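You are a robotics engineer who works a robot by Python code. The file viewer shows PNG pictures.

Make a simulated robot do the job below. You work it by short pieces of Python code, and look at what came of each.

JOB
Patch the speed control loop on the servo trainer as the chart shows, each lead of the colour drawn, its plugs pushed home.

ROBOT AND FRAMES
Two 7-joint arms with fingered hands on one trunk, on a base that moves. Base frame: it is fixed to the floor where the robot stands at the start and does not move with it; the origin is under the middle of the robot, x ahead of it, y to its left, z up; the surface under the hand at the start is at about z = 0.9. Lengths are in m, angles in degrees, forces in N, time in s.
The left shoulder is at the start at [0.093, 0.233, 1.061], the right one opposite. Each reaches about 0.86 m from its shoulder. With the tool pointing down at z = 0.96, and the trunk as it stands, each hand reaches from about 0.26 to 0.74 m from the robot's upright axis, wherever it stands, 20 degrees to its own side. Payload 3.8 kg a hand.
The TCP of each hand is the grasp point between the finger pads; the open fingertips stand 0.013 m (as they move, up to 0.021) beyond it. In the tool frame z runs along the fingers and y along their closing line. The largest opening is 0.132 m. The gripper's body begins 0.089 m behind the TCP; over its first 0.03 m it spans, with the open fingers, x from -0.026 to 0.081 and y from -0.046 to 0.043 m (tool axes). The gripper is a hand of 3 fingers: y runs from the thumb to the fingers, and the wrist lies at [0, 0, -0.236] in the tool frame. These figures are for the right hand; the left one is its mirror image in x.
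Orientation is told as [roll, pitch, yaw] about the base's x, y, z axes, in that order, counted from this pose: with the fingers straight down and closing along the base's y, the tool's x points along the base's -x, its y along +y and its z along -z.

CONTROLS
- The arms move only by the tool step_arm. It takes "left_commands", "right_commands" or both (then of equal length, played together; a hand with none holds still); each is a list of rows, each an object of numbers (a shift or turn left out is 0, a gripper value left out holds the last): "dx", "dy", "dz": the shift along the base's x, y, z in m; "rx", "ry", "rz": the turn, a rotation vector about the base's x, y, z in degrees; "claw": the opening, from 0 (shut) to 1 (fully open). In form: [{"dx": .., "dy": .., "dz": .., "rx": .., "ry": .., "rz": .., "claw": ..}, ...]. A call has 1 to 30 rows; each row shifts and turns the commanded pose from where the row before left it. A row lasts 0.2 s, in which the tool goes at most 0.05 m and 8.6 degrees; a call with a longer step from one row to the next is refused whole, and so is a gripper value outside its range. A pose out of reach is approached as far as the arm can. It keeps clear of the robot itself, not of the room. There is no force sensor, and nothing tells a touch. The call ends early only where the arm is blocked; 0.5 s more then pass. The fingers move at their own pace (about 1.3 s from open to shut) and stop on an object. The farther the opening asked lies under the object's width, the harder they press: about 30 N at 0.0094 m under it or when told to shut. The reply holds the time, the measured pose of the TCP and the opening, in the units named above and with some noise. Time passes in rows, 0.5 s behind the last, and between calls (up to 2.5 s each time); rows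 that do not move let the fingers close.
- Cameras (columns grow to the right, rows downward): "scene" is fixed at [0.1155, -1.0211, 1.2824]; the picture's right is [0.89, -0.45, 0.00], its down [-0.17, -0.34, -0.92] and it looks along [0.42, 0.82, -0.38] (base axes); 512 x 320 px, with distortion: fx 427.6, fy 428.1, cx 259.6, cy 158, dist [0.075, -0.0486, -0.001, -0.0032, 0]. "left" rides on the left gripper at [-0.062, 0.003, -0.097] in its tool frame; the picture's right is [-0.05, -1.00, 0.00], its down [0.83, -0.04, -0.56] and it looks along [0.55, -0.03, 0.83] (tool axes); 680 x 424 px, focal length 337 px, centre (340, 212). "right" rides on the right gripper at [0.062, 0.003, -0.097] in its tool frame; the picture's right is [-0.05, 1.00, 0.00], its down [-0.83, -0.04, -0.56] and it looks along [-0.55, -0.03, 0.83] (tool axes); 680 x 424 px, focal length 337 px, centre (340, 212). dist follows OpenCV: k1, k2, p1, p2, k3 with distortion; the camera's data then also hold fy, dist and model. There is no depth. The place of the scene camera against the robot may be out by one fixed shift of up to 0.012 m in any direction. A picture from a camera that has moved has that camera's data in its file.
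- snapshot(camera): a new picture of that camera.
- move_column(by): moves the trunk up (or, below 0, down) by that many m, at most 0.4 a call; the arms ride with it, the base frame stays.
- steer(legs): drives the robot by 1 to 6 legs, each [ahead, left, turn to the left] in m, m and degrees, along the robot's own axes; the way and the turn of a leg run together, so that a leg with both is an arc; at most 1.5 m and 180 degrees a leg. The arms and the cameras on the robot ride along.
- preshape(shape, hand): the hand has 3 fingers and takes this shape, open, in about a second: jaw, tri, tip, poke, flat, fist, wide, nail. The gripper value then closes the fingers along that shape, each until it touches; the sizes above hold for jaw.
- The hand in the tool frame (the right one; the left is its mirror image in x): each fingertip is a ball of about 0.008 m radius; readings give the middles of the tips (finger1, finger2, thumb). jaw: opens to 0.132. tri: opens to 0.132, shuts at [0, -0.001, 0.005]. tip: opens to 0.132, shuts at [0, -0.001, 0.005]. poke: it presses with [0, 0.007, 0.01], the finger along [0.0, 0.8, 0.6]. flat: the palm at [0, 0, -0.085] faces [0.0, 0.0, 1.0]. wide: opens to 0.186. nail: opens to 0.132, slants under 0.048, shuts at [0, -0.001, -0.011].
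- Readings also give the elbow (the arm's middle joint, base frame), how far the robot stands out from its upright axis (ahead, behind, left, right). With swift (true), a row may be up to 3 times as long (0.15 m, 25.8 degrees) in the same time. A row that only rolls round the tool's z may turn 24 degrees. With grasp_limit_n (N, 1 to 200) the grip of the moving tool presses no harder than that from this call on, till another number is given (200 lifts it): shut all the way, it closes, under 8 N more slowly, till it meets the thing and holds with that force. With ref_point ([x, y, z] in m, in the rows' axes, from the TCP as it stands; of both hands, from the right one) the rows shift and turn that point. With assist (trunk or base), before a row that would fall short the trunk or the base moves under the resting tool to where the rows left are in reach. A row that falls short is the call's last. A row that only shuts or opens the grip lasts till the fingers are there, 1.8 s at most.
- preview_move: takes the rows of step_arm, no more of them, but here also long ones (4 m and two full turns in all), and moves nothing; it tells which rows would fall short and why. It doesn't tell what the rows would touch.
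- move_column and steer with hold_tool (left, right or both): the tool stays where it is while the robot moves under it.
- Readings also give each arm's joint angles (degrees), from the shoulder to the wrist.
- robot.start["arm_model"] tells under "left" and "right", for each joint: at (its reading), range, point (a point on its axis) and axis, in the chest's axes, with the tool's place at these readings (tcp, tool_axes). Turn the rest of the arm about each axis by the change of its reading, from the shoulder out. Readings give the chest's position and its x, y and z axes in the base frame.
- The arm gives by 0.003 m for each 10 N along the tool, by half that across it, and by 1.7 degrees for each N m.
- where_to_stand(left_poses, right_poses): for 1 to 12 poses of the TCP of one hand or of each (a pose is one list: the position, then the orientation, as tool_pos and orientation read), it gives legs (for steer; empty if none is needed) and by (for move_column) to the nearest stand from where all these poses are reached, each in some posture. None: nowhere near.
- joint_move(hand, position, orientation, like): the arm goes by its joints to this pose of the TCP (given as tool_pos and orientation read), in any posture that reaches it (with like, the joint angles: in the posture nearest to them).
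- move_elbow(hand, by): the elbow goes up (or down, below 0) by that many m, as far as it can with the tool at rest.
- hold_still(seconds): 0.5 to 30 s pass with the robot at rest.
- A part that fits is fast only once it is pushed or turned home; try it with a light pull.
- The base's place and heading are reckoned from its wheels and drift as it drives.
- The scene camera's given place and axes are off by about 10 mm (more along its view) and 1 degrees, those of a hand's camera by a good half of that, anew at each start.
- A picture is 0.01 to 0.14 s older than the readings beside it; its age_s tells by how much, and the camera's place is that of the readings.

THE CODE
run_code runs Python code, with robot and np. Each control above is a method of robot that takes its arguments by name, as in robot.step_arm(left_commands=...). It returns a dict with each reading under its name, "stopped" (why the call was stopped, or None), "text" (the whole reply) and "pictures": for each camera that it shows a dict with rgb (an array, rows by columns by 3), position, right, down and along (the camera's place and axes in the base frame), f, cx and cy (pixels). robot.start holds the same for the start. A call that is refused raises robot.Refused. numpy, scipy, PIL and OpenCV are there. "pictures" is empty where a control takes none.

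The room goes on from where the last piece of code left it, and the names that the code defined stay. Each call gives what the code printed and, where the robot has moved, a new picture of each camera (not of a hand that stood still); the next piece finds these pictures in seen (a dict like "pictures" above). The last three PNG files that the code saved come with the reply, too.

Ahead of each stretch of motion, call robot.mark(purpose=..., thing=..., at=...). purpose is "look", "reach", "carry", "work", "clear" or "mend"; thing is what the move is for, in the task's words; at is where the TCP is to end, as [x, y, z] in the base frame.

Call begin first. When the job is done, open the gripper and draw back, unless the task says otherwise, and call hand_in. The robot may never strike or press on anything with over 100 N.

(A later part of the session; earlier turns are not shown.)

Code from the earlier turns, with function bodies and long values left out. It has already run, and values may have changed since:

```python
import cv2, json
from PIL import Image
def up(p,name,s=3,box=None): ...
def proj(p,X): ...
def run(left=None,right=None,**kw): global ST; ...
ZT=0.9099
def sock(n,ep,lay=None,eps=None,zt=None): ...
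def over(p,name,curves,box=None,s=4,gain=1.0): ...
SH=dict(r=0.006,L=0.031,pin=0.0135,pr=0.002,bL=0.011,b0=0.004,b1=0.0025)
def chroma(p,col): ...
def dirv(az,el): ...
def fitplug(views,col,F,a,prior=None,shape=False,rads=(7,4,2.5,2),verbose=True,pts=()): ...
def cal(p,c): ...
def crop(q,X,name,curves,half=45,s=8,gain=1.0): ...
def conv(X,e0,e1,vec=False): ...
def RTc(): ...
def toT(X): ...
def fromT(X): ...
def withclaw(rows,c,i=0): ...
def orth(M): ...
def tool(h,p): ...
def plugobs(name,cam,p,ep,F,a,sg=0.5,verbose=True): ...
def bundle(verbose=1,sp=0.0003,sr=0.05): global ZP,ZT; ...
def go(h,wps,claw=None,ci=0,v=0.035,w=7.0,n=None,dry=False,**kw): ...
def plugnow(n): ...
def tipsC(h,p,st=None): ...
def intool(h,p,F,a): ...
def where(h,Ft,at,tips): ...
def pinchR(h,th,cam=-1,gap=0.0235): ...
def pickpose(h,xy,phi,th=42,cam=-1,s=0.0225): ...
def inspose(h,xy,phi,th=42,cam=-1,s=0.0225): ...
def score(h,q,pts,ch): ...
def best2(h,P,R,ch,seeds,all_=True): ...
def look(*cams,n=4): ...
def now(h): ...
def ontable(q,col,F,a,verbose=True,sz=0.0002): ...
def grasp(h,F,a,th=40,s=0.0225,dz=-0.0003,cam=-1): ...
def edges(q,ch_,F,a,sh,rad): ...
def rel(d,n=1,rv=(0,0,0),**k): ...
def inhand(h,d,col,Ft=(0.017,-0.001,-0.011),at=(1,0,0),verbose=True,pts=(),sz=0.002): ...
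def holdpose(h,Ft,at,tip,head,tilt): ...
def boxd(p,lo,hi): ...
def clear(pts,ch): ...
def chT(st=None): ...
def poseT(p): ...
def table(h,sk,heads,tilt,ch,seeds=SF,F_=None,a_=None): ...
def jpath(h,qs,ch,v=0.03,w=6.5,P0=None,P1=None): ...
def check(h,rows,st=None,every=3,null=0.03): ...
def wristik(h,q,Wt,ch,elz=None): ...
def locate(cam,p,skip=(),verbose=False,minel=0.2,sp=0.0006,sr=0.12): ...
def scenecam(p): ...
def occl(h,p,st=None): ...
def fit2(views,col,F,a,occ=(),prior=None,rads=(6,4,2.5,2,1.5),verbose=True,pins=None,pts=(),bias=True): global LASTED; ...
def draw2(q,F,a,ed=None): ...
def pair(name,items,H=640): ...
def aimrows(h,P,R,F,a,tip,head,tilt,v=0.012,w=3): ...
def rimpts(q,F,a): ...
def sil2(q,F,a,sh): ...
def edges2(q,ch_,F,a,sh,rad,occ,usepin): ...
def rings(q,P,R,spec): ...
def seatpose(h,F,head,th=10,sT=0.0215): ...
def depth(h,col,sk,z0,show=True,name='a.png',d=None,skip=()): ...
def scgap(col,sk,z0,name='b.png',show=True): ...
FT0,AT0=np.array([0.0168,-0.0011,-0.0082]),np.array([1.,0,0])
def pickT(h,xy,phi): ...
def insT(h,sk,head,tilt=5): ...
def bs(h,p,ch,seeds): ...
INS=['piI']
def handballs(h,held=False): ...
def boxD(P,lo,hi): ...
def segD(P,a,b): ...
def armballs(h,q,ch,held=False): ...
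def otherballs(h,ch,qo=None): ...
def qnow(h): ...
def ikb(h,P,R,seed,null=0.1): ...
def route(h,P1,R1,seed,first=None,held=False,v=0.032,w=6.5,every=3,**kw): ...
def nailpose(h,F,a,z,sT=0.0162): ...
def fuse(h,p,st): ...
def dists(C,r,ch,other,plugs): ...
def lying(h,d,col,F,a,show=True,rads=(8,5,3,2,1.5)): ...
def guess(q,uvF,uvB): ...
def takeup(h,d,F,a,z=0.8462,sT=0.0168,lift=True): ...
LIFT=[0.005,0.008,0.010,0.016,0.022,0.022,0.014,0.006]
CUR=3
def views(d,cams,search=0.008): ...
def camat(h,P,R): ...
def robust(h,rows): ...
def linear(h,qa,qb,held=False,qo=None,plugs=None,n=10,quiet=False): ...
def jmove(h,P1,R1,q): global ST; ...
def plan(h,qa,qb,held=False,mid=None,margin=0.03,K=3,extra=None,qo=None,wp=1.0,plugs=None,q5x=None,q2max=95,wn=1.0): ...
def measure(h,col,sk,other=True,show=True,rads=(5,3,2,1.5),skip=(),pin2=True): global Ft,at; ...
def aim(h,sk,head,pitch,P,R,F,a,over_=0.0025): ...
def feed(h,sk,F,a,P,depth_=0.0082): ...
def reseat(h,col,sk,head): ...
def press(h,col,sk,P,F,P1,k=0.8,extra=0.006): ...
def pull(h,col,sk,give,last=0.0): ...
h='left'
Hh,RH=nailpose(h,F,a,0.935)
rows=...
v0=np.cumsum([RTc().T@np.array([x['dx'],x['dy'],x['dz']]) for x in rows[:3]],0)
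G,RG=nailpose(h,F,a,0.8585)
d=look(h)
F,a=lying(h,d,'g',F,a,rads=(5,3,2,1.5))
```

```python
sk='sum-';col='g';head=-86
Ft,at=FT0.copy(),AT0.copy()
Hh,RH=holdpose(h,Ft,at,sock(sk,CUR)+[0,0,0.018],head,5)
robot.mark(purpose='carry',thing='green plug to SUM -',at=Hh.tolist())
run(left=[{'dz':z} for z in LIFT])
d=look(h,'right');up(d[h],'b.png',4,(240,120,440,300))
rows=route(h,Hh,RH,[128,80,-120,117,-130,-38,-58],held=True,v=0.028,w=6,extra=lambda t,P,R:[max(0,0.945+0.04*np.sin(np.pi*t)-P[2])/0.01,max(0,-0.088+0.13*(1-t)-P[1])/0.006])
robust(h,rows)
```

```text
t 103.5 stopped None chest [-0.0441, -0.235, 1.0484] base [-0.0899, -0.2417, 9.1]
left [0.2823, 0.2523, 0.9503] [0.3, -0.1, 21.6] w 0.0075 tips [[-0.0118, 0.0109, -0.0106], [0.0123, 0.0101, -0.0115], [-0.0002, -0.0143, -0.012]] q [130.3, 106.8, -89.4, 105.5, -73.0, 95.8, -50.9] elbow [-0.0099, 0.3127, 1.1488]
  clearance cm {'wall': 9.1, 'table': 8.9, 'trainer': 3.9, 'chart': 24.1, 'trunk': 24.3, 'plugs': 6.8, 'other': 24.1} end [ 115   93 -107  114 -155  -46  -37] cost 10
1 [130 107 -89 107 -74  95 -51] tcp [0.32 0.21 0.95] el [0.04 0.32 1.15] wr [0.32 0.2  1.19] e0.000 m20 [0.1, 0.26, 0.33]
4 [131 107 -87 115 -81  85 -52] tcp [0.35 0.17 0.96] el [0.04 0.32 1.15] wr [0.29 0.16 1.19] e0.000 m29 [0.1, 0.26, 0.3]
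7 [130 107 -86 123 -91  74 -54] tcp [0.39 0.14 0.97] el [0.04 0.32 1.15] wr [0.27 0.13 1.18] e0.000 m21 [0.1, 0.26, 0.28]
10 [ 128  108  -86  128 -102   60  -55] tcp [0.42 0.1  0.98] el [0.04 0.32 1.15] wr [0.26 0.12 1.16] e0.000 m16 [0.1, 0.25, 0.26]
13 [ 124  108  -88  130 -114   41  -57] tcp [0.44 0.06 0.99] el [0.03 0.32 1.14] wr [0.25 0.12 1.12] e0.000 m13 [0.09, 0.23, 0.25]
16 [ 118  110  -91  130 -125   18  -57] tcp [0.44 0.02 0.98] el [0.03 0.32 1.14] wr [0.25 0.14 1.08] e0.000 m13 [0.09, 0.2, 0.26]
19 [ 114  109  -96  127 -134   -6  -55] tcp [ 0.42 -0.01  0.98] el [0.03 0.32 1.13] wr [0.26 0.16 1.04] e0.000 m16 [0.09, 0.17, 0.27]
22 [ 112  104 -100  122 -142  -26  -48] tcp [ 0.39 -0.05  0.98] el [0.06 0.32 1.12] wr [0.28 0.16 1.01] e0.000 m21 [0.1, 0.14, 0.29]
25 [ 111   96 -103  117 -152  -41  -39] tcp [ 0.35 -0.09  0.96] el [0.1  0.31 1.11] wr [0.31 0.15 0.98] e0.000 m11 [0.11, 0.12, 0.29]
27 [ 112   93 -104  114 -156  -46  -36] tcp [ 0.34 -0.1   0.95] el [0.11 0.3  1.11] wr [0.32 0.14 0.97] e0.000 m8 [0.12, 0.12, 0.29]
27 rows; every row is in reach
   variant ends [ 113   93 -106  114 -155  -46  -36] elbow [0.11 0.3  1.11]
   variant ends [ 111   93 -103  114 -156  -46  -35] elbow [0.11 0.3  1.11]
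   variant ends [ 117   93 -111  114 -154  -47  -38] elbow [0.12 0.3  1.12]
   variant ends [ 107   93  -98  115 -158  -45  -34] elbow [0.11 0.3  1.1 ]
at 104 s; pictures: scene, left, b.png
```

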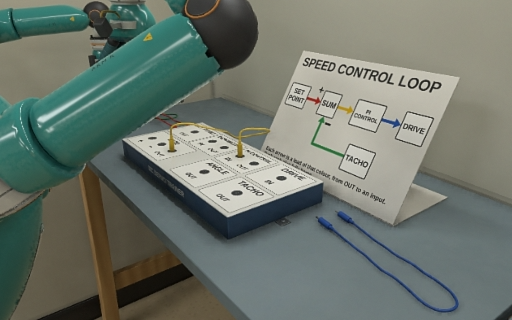

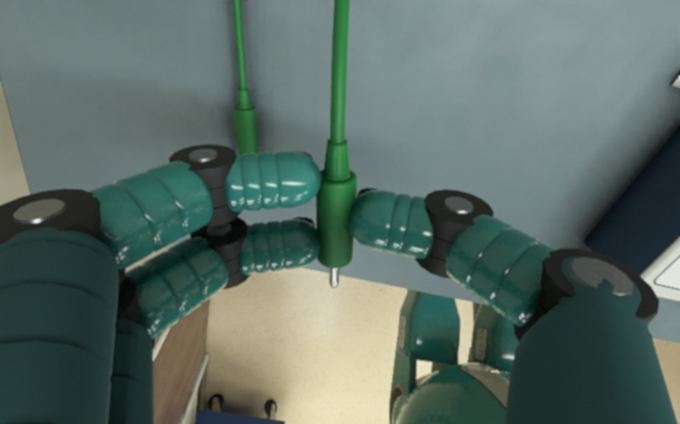

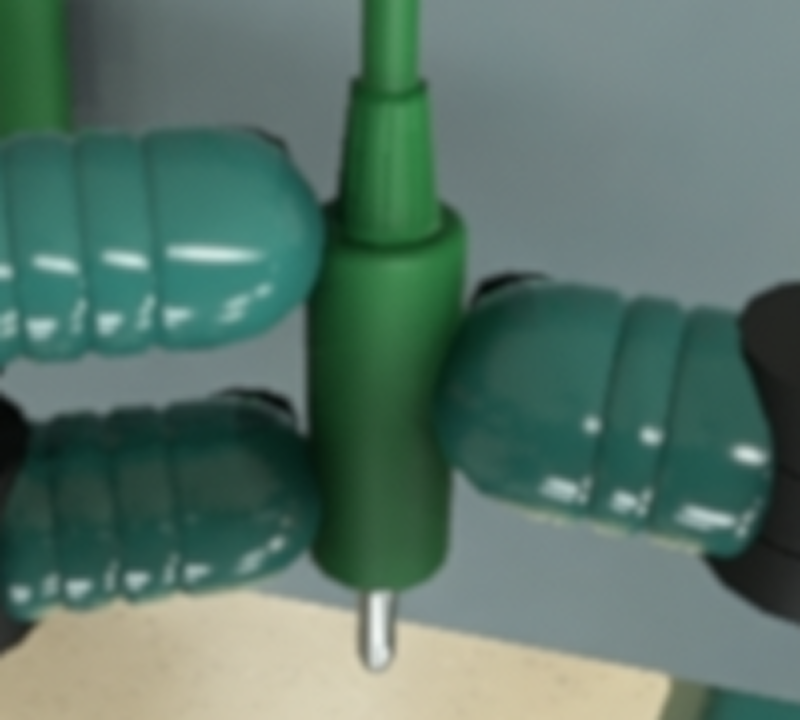

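```python
head=-78
Hh,RH=holdpose(h,Ft,at,sock(sk,CUR)+[0,0,0.018],head,5)
rows=route(h,Hh,RH,[128,80,-120,117,-130,-38,-58],held=True,v=0.028,w=6,every=5,extra=lambda t,P,R:[max(0,0.945+0.04*np.sin(np.pi*t)-P[2])/0.01,max(0,-0.088+0.13*(1-t)-P[1])/0.006])
robust(h,rows)
```

```text
clearance cm {'wall': 9.2, 'table': 8.9, 'trainer': 4.0, 'chart': 24.2, 'trunk': 24.0, 'plugs': 6.6, 'other': 23.4} end [ 110   97 -103  121 -148  -37  -43] cost 9
1 [130 107 -89 107 -74  95 -51] tcp [0.32 0.21 0.95] el [0.04 0.32 1.15] wr [0.32 0.2  1.19] e0.000 m20 [0.1, 0.26, 0.33]
6 [131 107 -86 122 -89  77 -47] tcp [0.38 0.14 0.97] el [0.04 0.32 1.15] wr [0.27 0.13 1.18] e0.000 m22 [0.1, 0.26, 0.29]
11 [ 126  107  -87  130 -111   51  -44] tcp [0.43 0.07 0.98] el [0.04 0.32 1.15] wr [0.26 0.11 1.14] e0.000 m14 [0.1, 0.24, 0.25]
16 [ 117  109  -91  130 -127   14  -46] tcp [0.43 0.01 0.98] el [0.03 0.32 1.14] wr [0.26 0.13 1.07] e0.000 m13 [0.09, 0.2, 0.26]
21 [ 111  105  -98  126 -139  -21  -46] tcp [ 0.38 -0.05  0.97] el [0.05 0.32 1.13] wr [0.27 0.15 1.01] e0.000 m18 [0.1, 0.15, 0.28]
25 [ 109   97 -102  121 -148  -37  -43] tcp [ 0.34 -0.1   0.95] el [0.09 0.31 1.11] wr [0.29 0.13 0.97] e0.000 m15 [0.11, 0.12, 0.28]
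25 rows; every row is in reach
   variant ends [ 110   97 -103  121 -148  -37  -43] elbow [0.09 0.31 1.11]
   variant ends [ 107   97 -100  121 -149  -36  -42] elbow [0.09 0.31 1.11]
   variant ends [ 113   97 -106  121 -147  -37  -44] elbow [0.1  0.31 1.11]
   variant ends [ 105   97  -97  121 -149  -36  -41] elbow [0.09 0.31 1.11]
at 104 s; pictures: scene
```

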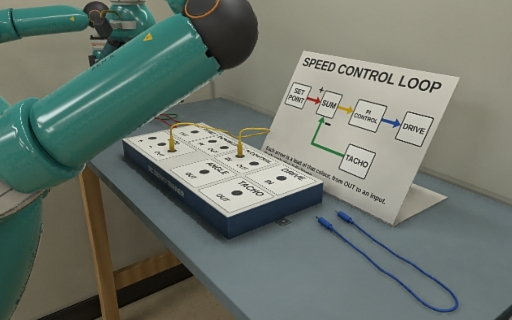

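```python
robot.mark(purpose='carry',thing='green plug to SUM -',at=Hh.tolist())
run(left=rows)
d,P,R,F,a=measure(h,col,sk,rads=(7,5,3,2,1.5));up(d['right'],'b.png',2)
```

```text
t 108.9 stopped None chest [-0.0439, -0.2346, 1.048] base [-0.09, -0.2417, 9.1]
left [0.3504, -0.0477, 0.9482] [-3.2, -85.0, -65.7] w 0.0063 tips [[-0.0117, 0.0104, -0.0108], [0.0121, 0.0094, -0.0115], [-0.0004, -0.0143, -0.0112]] q [122.4, 95.9, -117.1, 121.3, -143.8, -38.7, -46.7] elbow [0.05, 0.3073, 1.1261]
   left ['sum-', 'dO', 'piO', 'ang'] nudge [-0.7 -0.9 -0.1] [ 0.02 -0.15  0.04] rms px 0.08
F [ 0.3475 -0.0377  0.9333] a [-0.0486  0.1901 -0.9806] n [36, 39] cost 40.9 sd [0.09 0.13 0.12 0.11 0.13] bias [ 0.3  -0.14]
tip-hole mm [-1.3  3.6 19. ] axis at panel [-2.2  7.3] gap 32.8 lean [-2.8 10.9] | in hand [ 16.4  -0.2 -10.5] [ 0.994  0.028 -0.109]
at 109 s; pictures: scene, left, a.png, b.png
```

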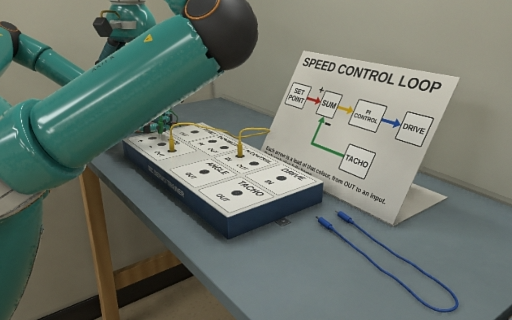

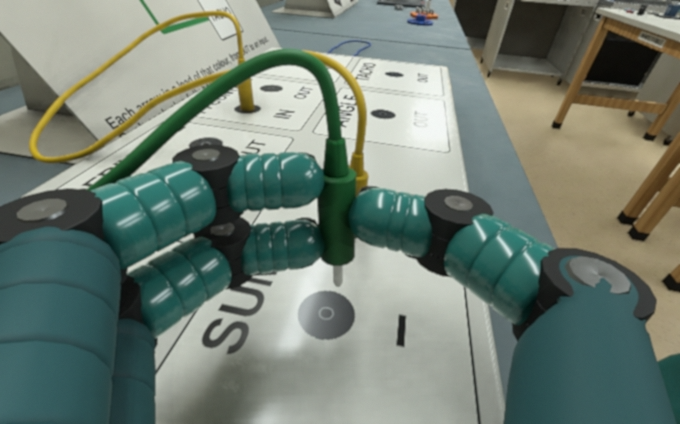

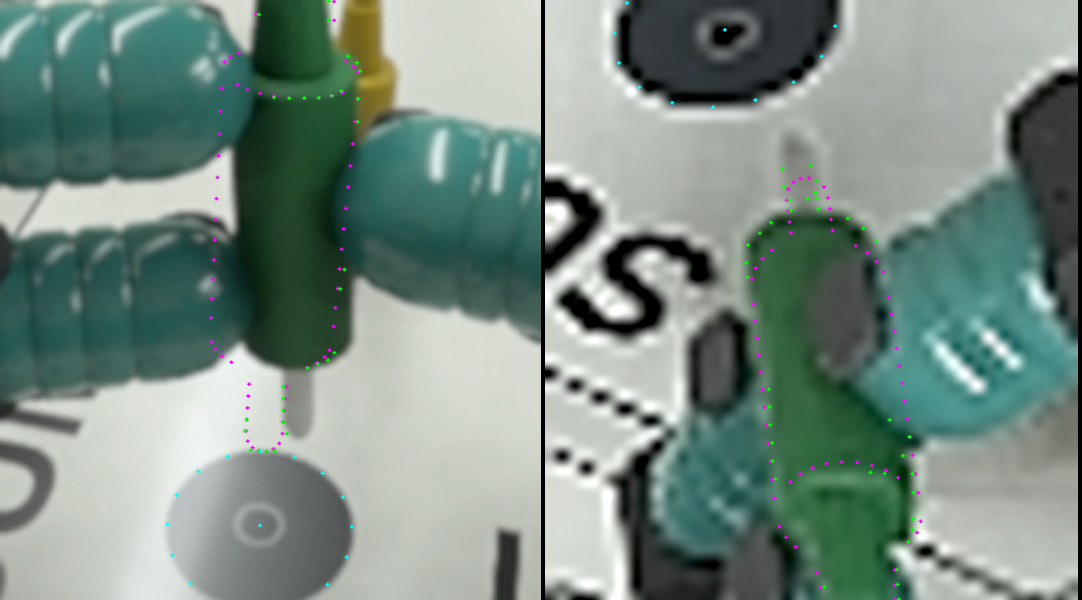

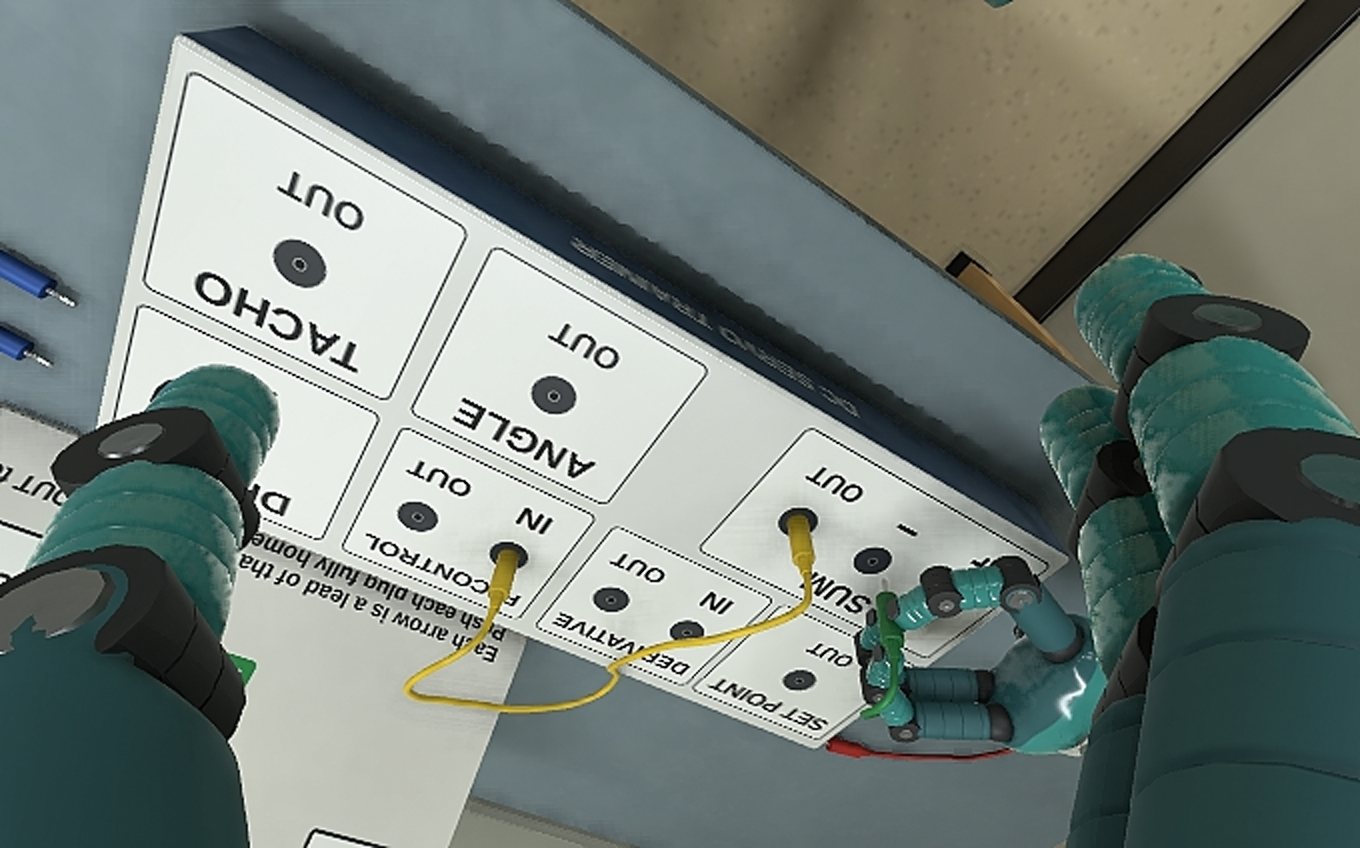

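```python
c=chroma(d[h],'g');Image.fromarray(cv2.resize(np.clip(c[100:340,240:440]*500+100,0,255).astype(np.uint8),None,fx=3,fy=3,interpolation=cv2.INTER_CUBIC)).save('c.png')
over(d[h],'a.png',[],(290,130,390,330),5,1.6) if False else None
up(d[h],'a.png',6,(290,160,390,330));up(d['right'],'b.png',12,(415,265,470,345))
```

```text
at 109 s; pictures: c.png, a.png, b.png
```

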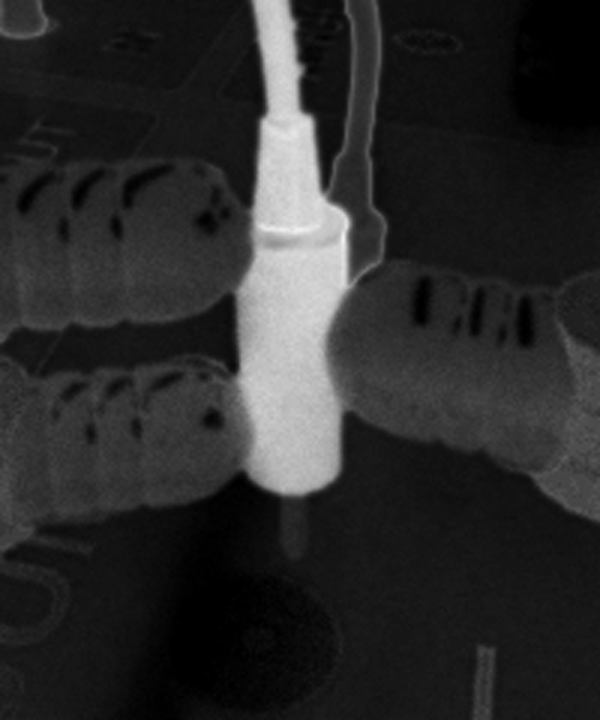

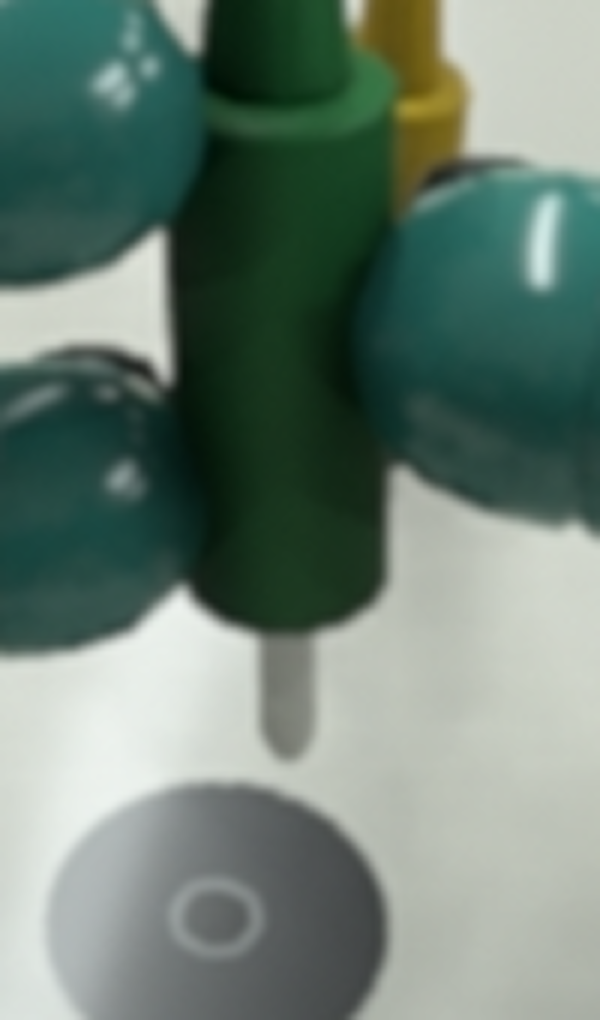

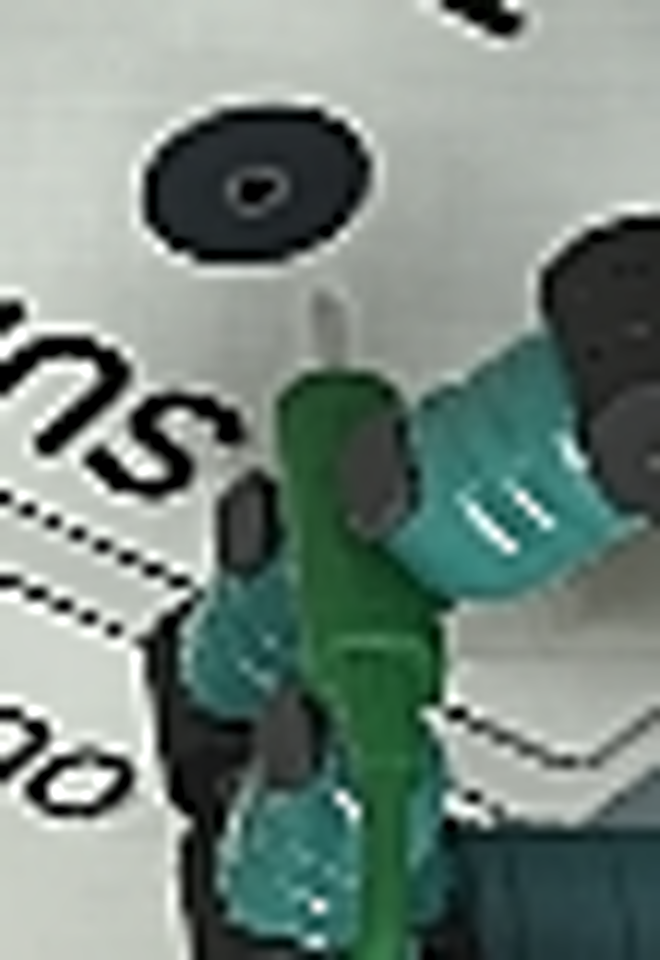

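```python
def measure(h,col,sk,other=True,show=True,rads=(7,5,3,2),skip=(),pin2=True,pin1=True):
    global Ft,at
    o='right' if h=='left' else 'left';d=look(h,o) if other else look(h);skip=tuple(skip)+tuple(INS)
    qs_=[locate(h,d[h],skip=skip,verbose=show)[0]]+([locate(o,d[o],skip=skip)[0]] if other else [])
    P,R=tool(h,d[h]);P=P+qs_[0]['position']-cal(d[h],h)['position'];F0=P+R@Ft;a0=R@at
    pr=(lambda F,a:np.r_[(F-F0)/0.003,(a-a0)/0.04]) if other else (lambda F,a:np.r_[(F-F0)/0.003,(a-a0)/0.05,(F-F0)@R[:,2]/0.0004,(a-a0)@R[:,2]/0.01])
    F,a=fit2(qs_,col,F0,a0,occl(h,d[h]),prior=pr,rads=rads,verbose=False,pins=[False,False][:len(qs_)])
    F,a=fit2(qs_,col,F,a,occl(h,d[h]),prior=pr,rads=(2,1.5,1.5),verbose=show,pins=[pin1,pin2][:len(qs_)])
    Ft,at=R.T@(F-P),R.T@a
    X=sock(sk,CUR);tip=F+a*SH['pin'];cross=F+a*(F[2]-ZT)/-a[2]
    print('tip-hole mm',((tip-X)*1000).round(1),'axis at panel',((cross-X)[:2]*1000).round(1),'gap %.1f'%((F[2]-ZT)*1000),'lean',np.degrees(a[:2]).round(1),'| in hand',(Ft*1000).round(1),at.round(3))
    if show:
        t=np.linspace(0,2*np.pi,16,endpoint=False);ring=X+0.0109*np.c_[np.cos(t),np.sin(t),0*t]
        pair('a.png',[(q,F-a*.004,draw2(q,F,a,e)+[(proj(q,np.vstack([ring,X])),(0,255,255))],0.03*337/np.linalg.norm(F-q['position'])) for q,e in zip(qs_,LASTED)],600)
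    return d,P,R,F,a
Ft,at=FT0.copy(),AT0.copy()
d,P,R,F,a=measure(h,col,sk)
```

```text
left ['sum-', 'dO', 'piO', 'ang'] nudge [-0.8 -0.9 -0.1] [ 0.07 -0.16  0.03] rms px 0.06
F [ 0.3458 -0.0405  0.9332] a [-0.109   0.0997 -0.989 ] n [43, 41] cost 31.5 sd [0.08 0.14 0.13 0.13 0.14] bias [-1.25 -0.11]
tip-hole mm [-3.8 -0.5 18.8] axis at panel [-5.9  1.4] gap 32.7 lean [-6.2  5.7] | in hand [16.4 -2.9 -8.5] [ 0.997 -0.061 -0.045]
at 109 s; pictures: a.png
```

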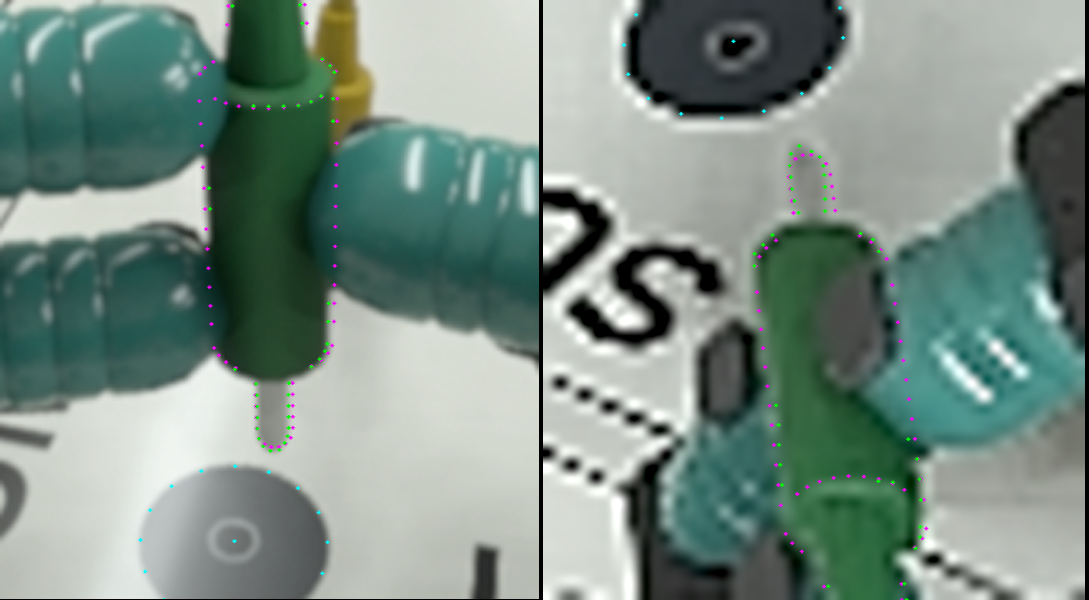

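```python
run(left=aim(h,sk,head,3.5,P,R,F,a))
d,P,R,F,a=measure(h,col,sk,pin2=False,rads=(5,3,2))
```

```text
t 110.6 stopped None chest [-0.0439, -0.2347, 1.048] base [-0.0899, -0.2417, 9.1]
left [0.3535, -0.0479, 0.9318] [47.7, -85.1, -116.5] w 0.0056 tips [[-0.0119, 0.0105, -0.0118], [0.0118, 0.0102, -0.0103], [-0.0003, -0.0137, -0.0123]] q [117.4, 93.9, -115.4, 119.8, -140.2, -40.8, -56.3] elbow [0.0619, 0.3044, 1.1124]
   left ['sum-', 'dO', 'piO'] nudge [-0.3 -1.7 -0. ] [ 0.04 -0.13 -0.04] rms px 0.07
F [ 0.3494 -0.04    0.9171] a [-0.057   0.1307 -0.9898] n [46, 27] cost 27.1 sd [0.07 0.14 0.13 0.12 0.12] bias [-1.17 -0.19]
tip-hole mm [0.5 0.4 2.8] axis at panel [0.4 0.8] gap 16.7 lean [-3.3  7.5] | in hand [16.4 -2.8 -9. ] [ 0.994 -0.068 -0.086]
at 111 s; pictures: scene, left, a.png
```

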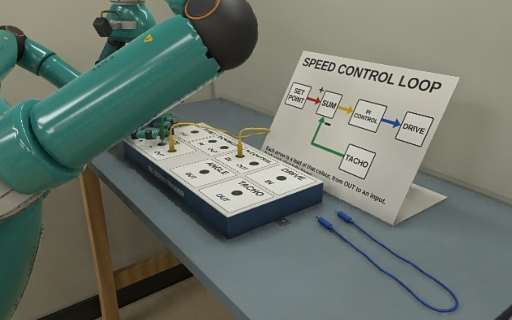

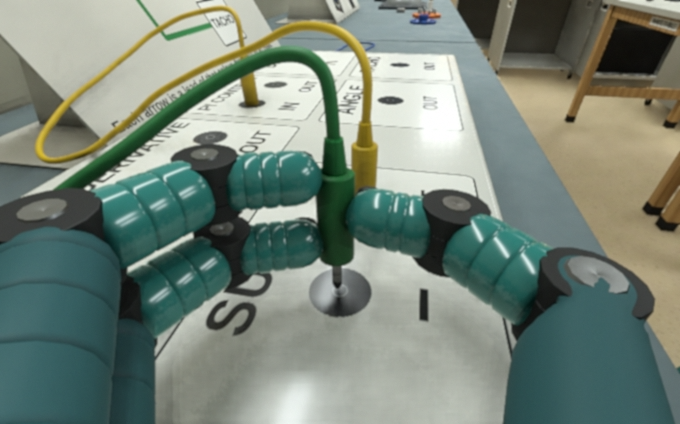

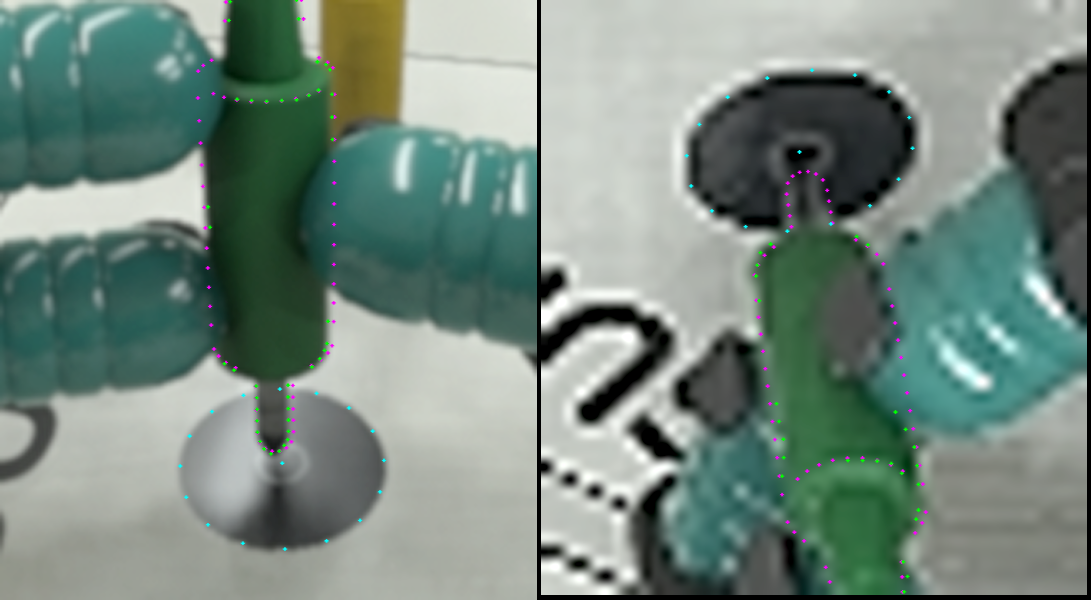

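```python
THING='green plug into SUM -'
feed(h,sk,F,a,P)
d,P,R,F,a=measure(h,col,sk,pin2=False,pin1=False,rads=(6,4,3,2))
```

```text
t 111.8 stopped None chest [-0.0444, -0.2348, 1.0481] base [-0.09, -0.2417, 9.1]
left [0.3535, -0.0481, 0.9263] [50.4, -85.2, -119.1] w 0.0047 tips [[-0.0124, 0.0107, -0.0109], [0.0123, 0.009, -0.0119], [0.0004, -0.0128, -0.0124]] q [116.0, 93.1, -115.1, 119.3, -139.7, -41.6, -57.8] elbow [0.0647, 0.3062, 1.1124]
   left ['sum-', 'dO', 'piO', 'ang'] nudge [ 0.2 -0.6 -0.1] [ 0.02 -0.02 -0.01] rms px 0.05
F [ 0.3486 -0.0404  0.9112] a [-0.057   0.1154 -0.9917] n [29, 27] cost 14.1 sd [0.14 0.26 0.11 0.22 0.25] bias [-1.17 -0.25]
tip-hole mm [-0.3 -0.1 -3.2] axis at panel [-0.1 -0.5] gap 10.7 lean [-3.3  6.6] | in hand [15.7 -3.1 -8.6] [ 0.994 -0.075 -0.075]
at 112 s; pictures: scene, left, a.png
```

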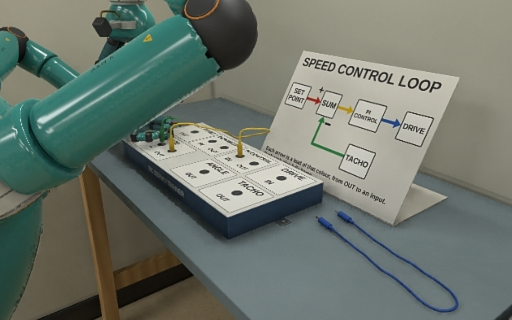

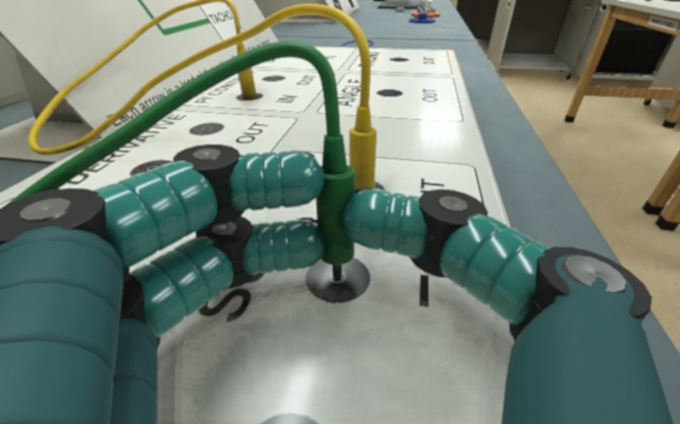

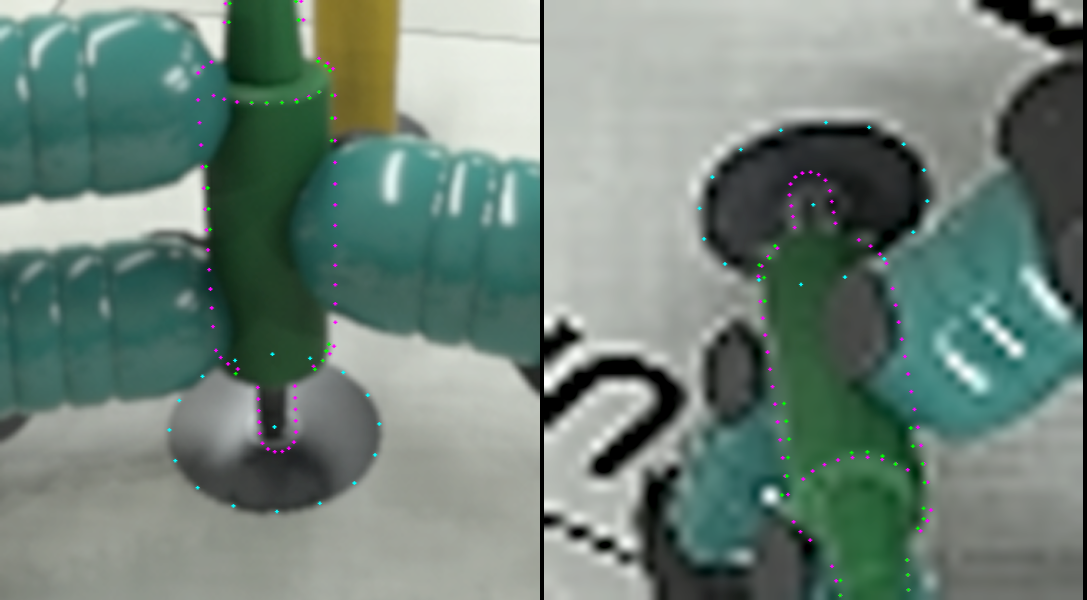

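```python
ah=np.r_[a[:2],0];ah/=np.linalg.norm(ah);print(ah)
run(left=rel(ah*0.003,3))
d,P,R,F,a=measure(h,col,sk,pin2=False,pin1=False,rads=(6,4,3,2))
```

```text
[-0.4429  0.8966  0.    ]
t 112.5 stopped None chest [-0.0441, -0.2348, 1.048] base [-0.0899, -0.2417, 9.1]
left [0.3518, -0.0469, 0.9236] [49.1, -85.3, -117.8] w 0.0044 tips [[-0.0124, 0.0107, -0.0109], [0.012, 0.0087, -0.0097], [0.0004, -0.0128, -0.0124]] q [115.7, 93.4, -115.3, 119.2, -140.0, -41.8, -57.8] elbow [0.0611, 0.3061, 1.1083]
   left ['sum-', 'dI', 'dO', 'piO', 'ang'] nudge [-0.5 -0.6 -0.5] [ 0.03 -0.1   0.05] rms px 0.07
F [ 0.3479 -0.039   0.9087] a [-0.0328  0.0742 -0.9967] n [28, 31] cost 13.7 sd [0.15 0.31 0.12 0.22 0.29] bias [-1.11 -0.21]
tip-hole mm [-0.7  0.6 -5.7] axis at panel [-0.5  0.2] gap 8.2 lean [-1.9  4.2] | in hand [15.9 -2.9 -7.9] [ 0.997 -0.066 -0.027]
at 113 s; pictures: scene, a.png
```

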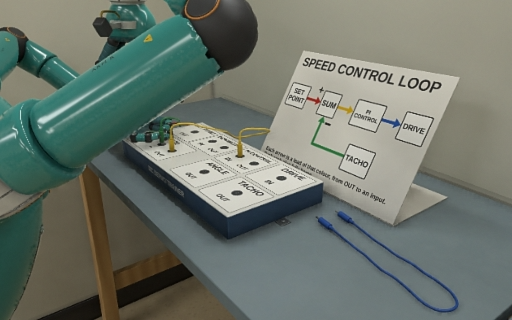

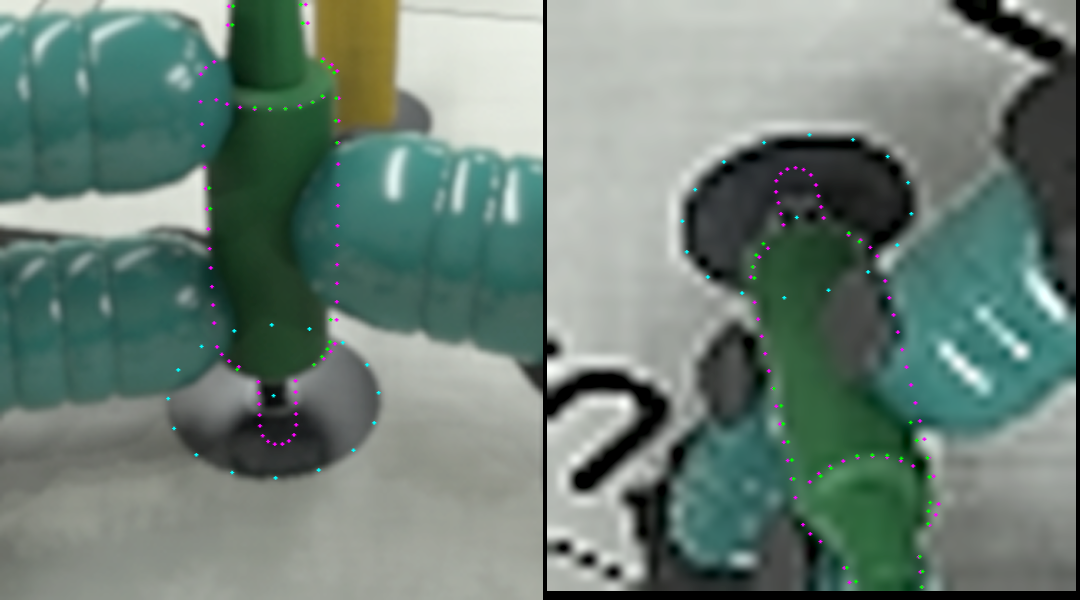

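```python
d,P,R,F,P1=reseat(h,col,sk,head)
```

```text
t 113.9 stopped None chest [-0.0439, -0.2346, 1.048] base [-0.0899, -0.2417, 9.1]
left [0.3523, -0.0448, 0.9211] [47.2, -85.2, -115.8] w 0.0172 tips [[-0.0123, 0.0174, -0.0112], [0.0117, 0.0173, -0.0108], [-0.0004, -0.0192, -0.0117]] q [115.6, 93.4, -115.4, 119.1, -140.1, -41.8, -57.9] elbow [0.0611, 0.3061, 1.1083]
gap 7.5 mm n 55 in hand [14.7 -2.9 -7.2] sockets ['sum-', 'dO', 'piO', 'ang']
t 115.4 stopped None chest [-0.0439, -0.2347, 1.048] base [-0.0899, -0.2417, 9.1]
left [0.3511, -0.0478, 0.9256] [0.7, -79.8, -69.5] w 0.0175 tips [[-0.0123, 0.0174, -0.0112], [0.0117, 0.0173, -0.0108], [-0.0004, -0.0192, -0.0117]] q [123.3, 95.4, -118.2, 121.2, -149.1, -34.9, -43.1] elbow [0.054, 0.3062, 1.1241]
gap 7.1 mm n 53 in hand [20.7 -0.4 -6.4] sockets ['sum-', 'dI', 'dO', 'piO', 'drv', 'ang']
to go [ 0.8 -0.8 -0.2]
at 115 s; pictures: scene, left, a.png
```

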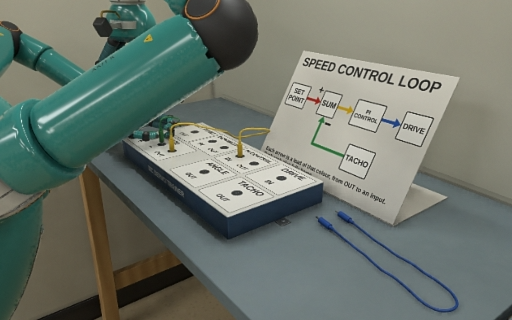

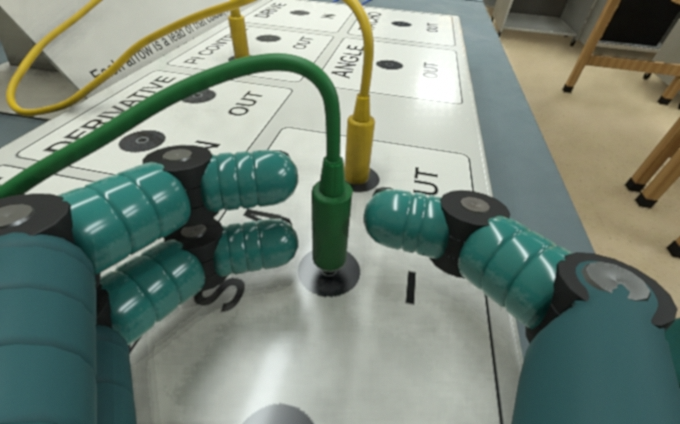

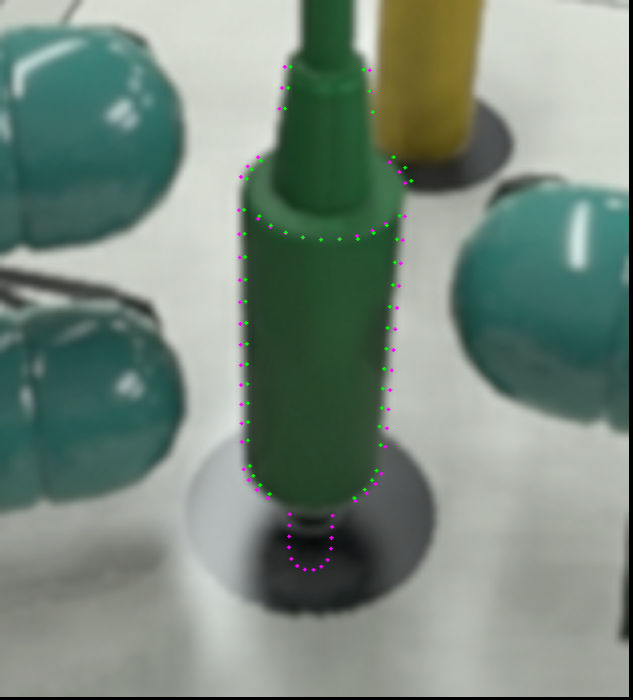

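```python
d,P,R,F,give=press(h,col,sk,P,F,P1)
```

```text
t 116.7 stopped None chest [-0.0439, -0.2347, 1.048] base [-0.0899, -0.2417, 9.1]
left [0.3509, -0.0484, 0.9258] [0.9, -79.9, -69.7] w 0.0071 tips [[-0.0124, 0.01, -0.0112], [0.0117, 0.0115, -0.0125], [0.0006, -0.0113, -0.0142]] q [123.2, 95.2, -118.1, 121.1, -148.9, -35.0, -43.2] elbow [0.0581, 0.3082, 1.1261]
t 118.4 stopped None chest [-0.0446, -0.2353, 1.047] base [-0.09, -0.2417, 9.1]
left [0.3527, -0.0494, 0.9198] [2.8, -80.1, -71.8] w 0.0069 tips [[-0.0124, 0.01, -0.0112], [0.0117, 0.0115, -0.0125], [0.0003, -0.0112, -0.0124]] q [121.5, 94.2, -117.5, 120.5, -147.9, -35.3, -45.3] elbow [0.0579, 0.3044, 1.1256]
gap 0.4 mm n 24 in hand [20.6 -0.7 -8.7] sockets ['sum-', 'dI', 'piO', 'drv', 'ang']
give 7.0 mm
at 118 s; pictures: scene, left, a.png
```

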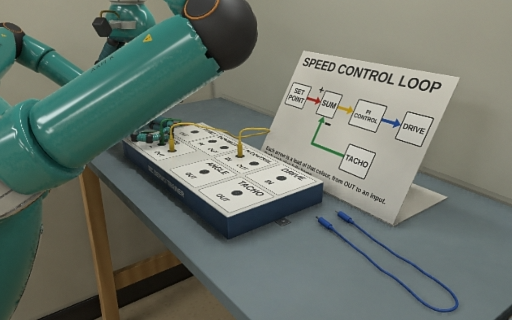

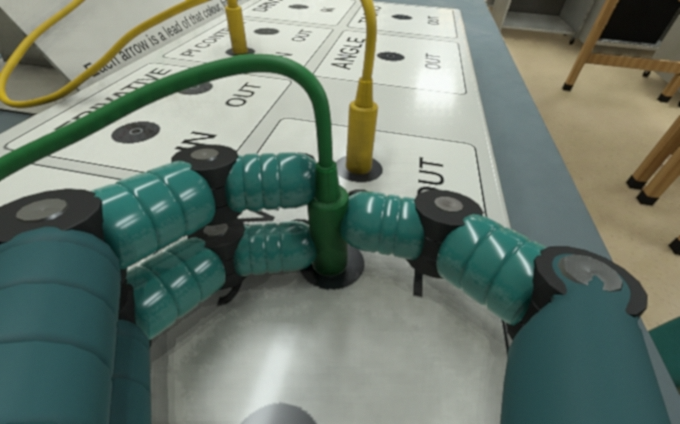

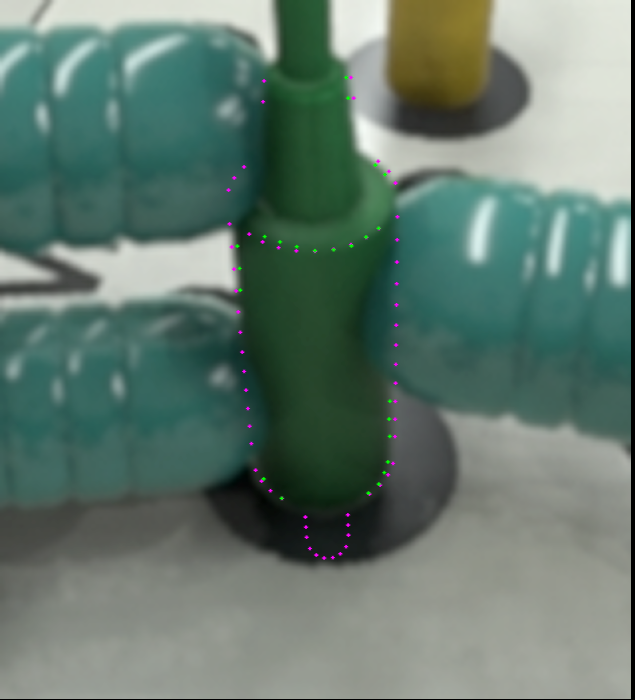

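```python
d,P,R,F=pull(h,col,sk,give,0.001)
d=look('right');up(d['right'],'b.png',2)
```

```text
t 118.8 stopped None chest [-0.0446, -0.2353, 1.047] base [-0.0899, -0.2417, 9.1]
left [0.3528, -0.0495, 0.9196] [3.0, -80.0, -72.1] w 0.007 tips [[-0.0124, 0.01, -0.0112], [0.0117, 0.0115, -0.0125], [0.0003, -0.0112, -0.0124]] q [121.4, 94.2, -117.4, 120.4, -147.8, -35.4, -45.5] elbow [0.0586, 0.3042, 1.1196]
t 120.6 stopped None chest [-0.0442, -0.2356, 1.0468] base [-0.0899, -0.2417, 9.1]
left [0.3519, -0.0481, 0.9232] [0.6, -79.8, -69.5] w 0.0067 tips [[-0.0122, 0.01, -0.0114], [0.0116, 0.0108, -0.0109], [0.0003, -0.0135, -0.0113]] q [122.1, 94.9, -117.4, 121.0, -148.5, -34.9, -43.9] elbow [0.0575, 0.3075, 1.1253]
gap 0.1 mm n 26 in hand [24.  -1.1 -7. ] sockets ['sum-', 'dI', 'piO', 'drv', 'ang']
t 122.3 stopped None chest [-0.0444, -0.2357, 1.0468] base [-0.0899, -0.2417, 9.1]
left [0.3522, -0.0474, 0.924] [0.5, -79.8, -69.4] w 0.0242 tips [[-0.012, 0.0204, -0.0102], [0.0131, 0.0197, -0.0104], [0.0003, -0.0219, -0.0123]] q [122.3, 94.9, -117.5, 121.0, -148.8, -34.9, -43.6] elbow [0.0575, 0.3075, 1.1253]
gap 0.3 mm n 50 in hand [25.1 -1.1 -6.9] sockets ['sum-', 'dI', 'piO', 'ang', 'tac']
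at 122 s; pictures: scene, left, a.png, b.png
```

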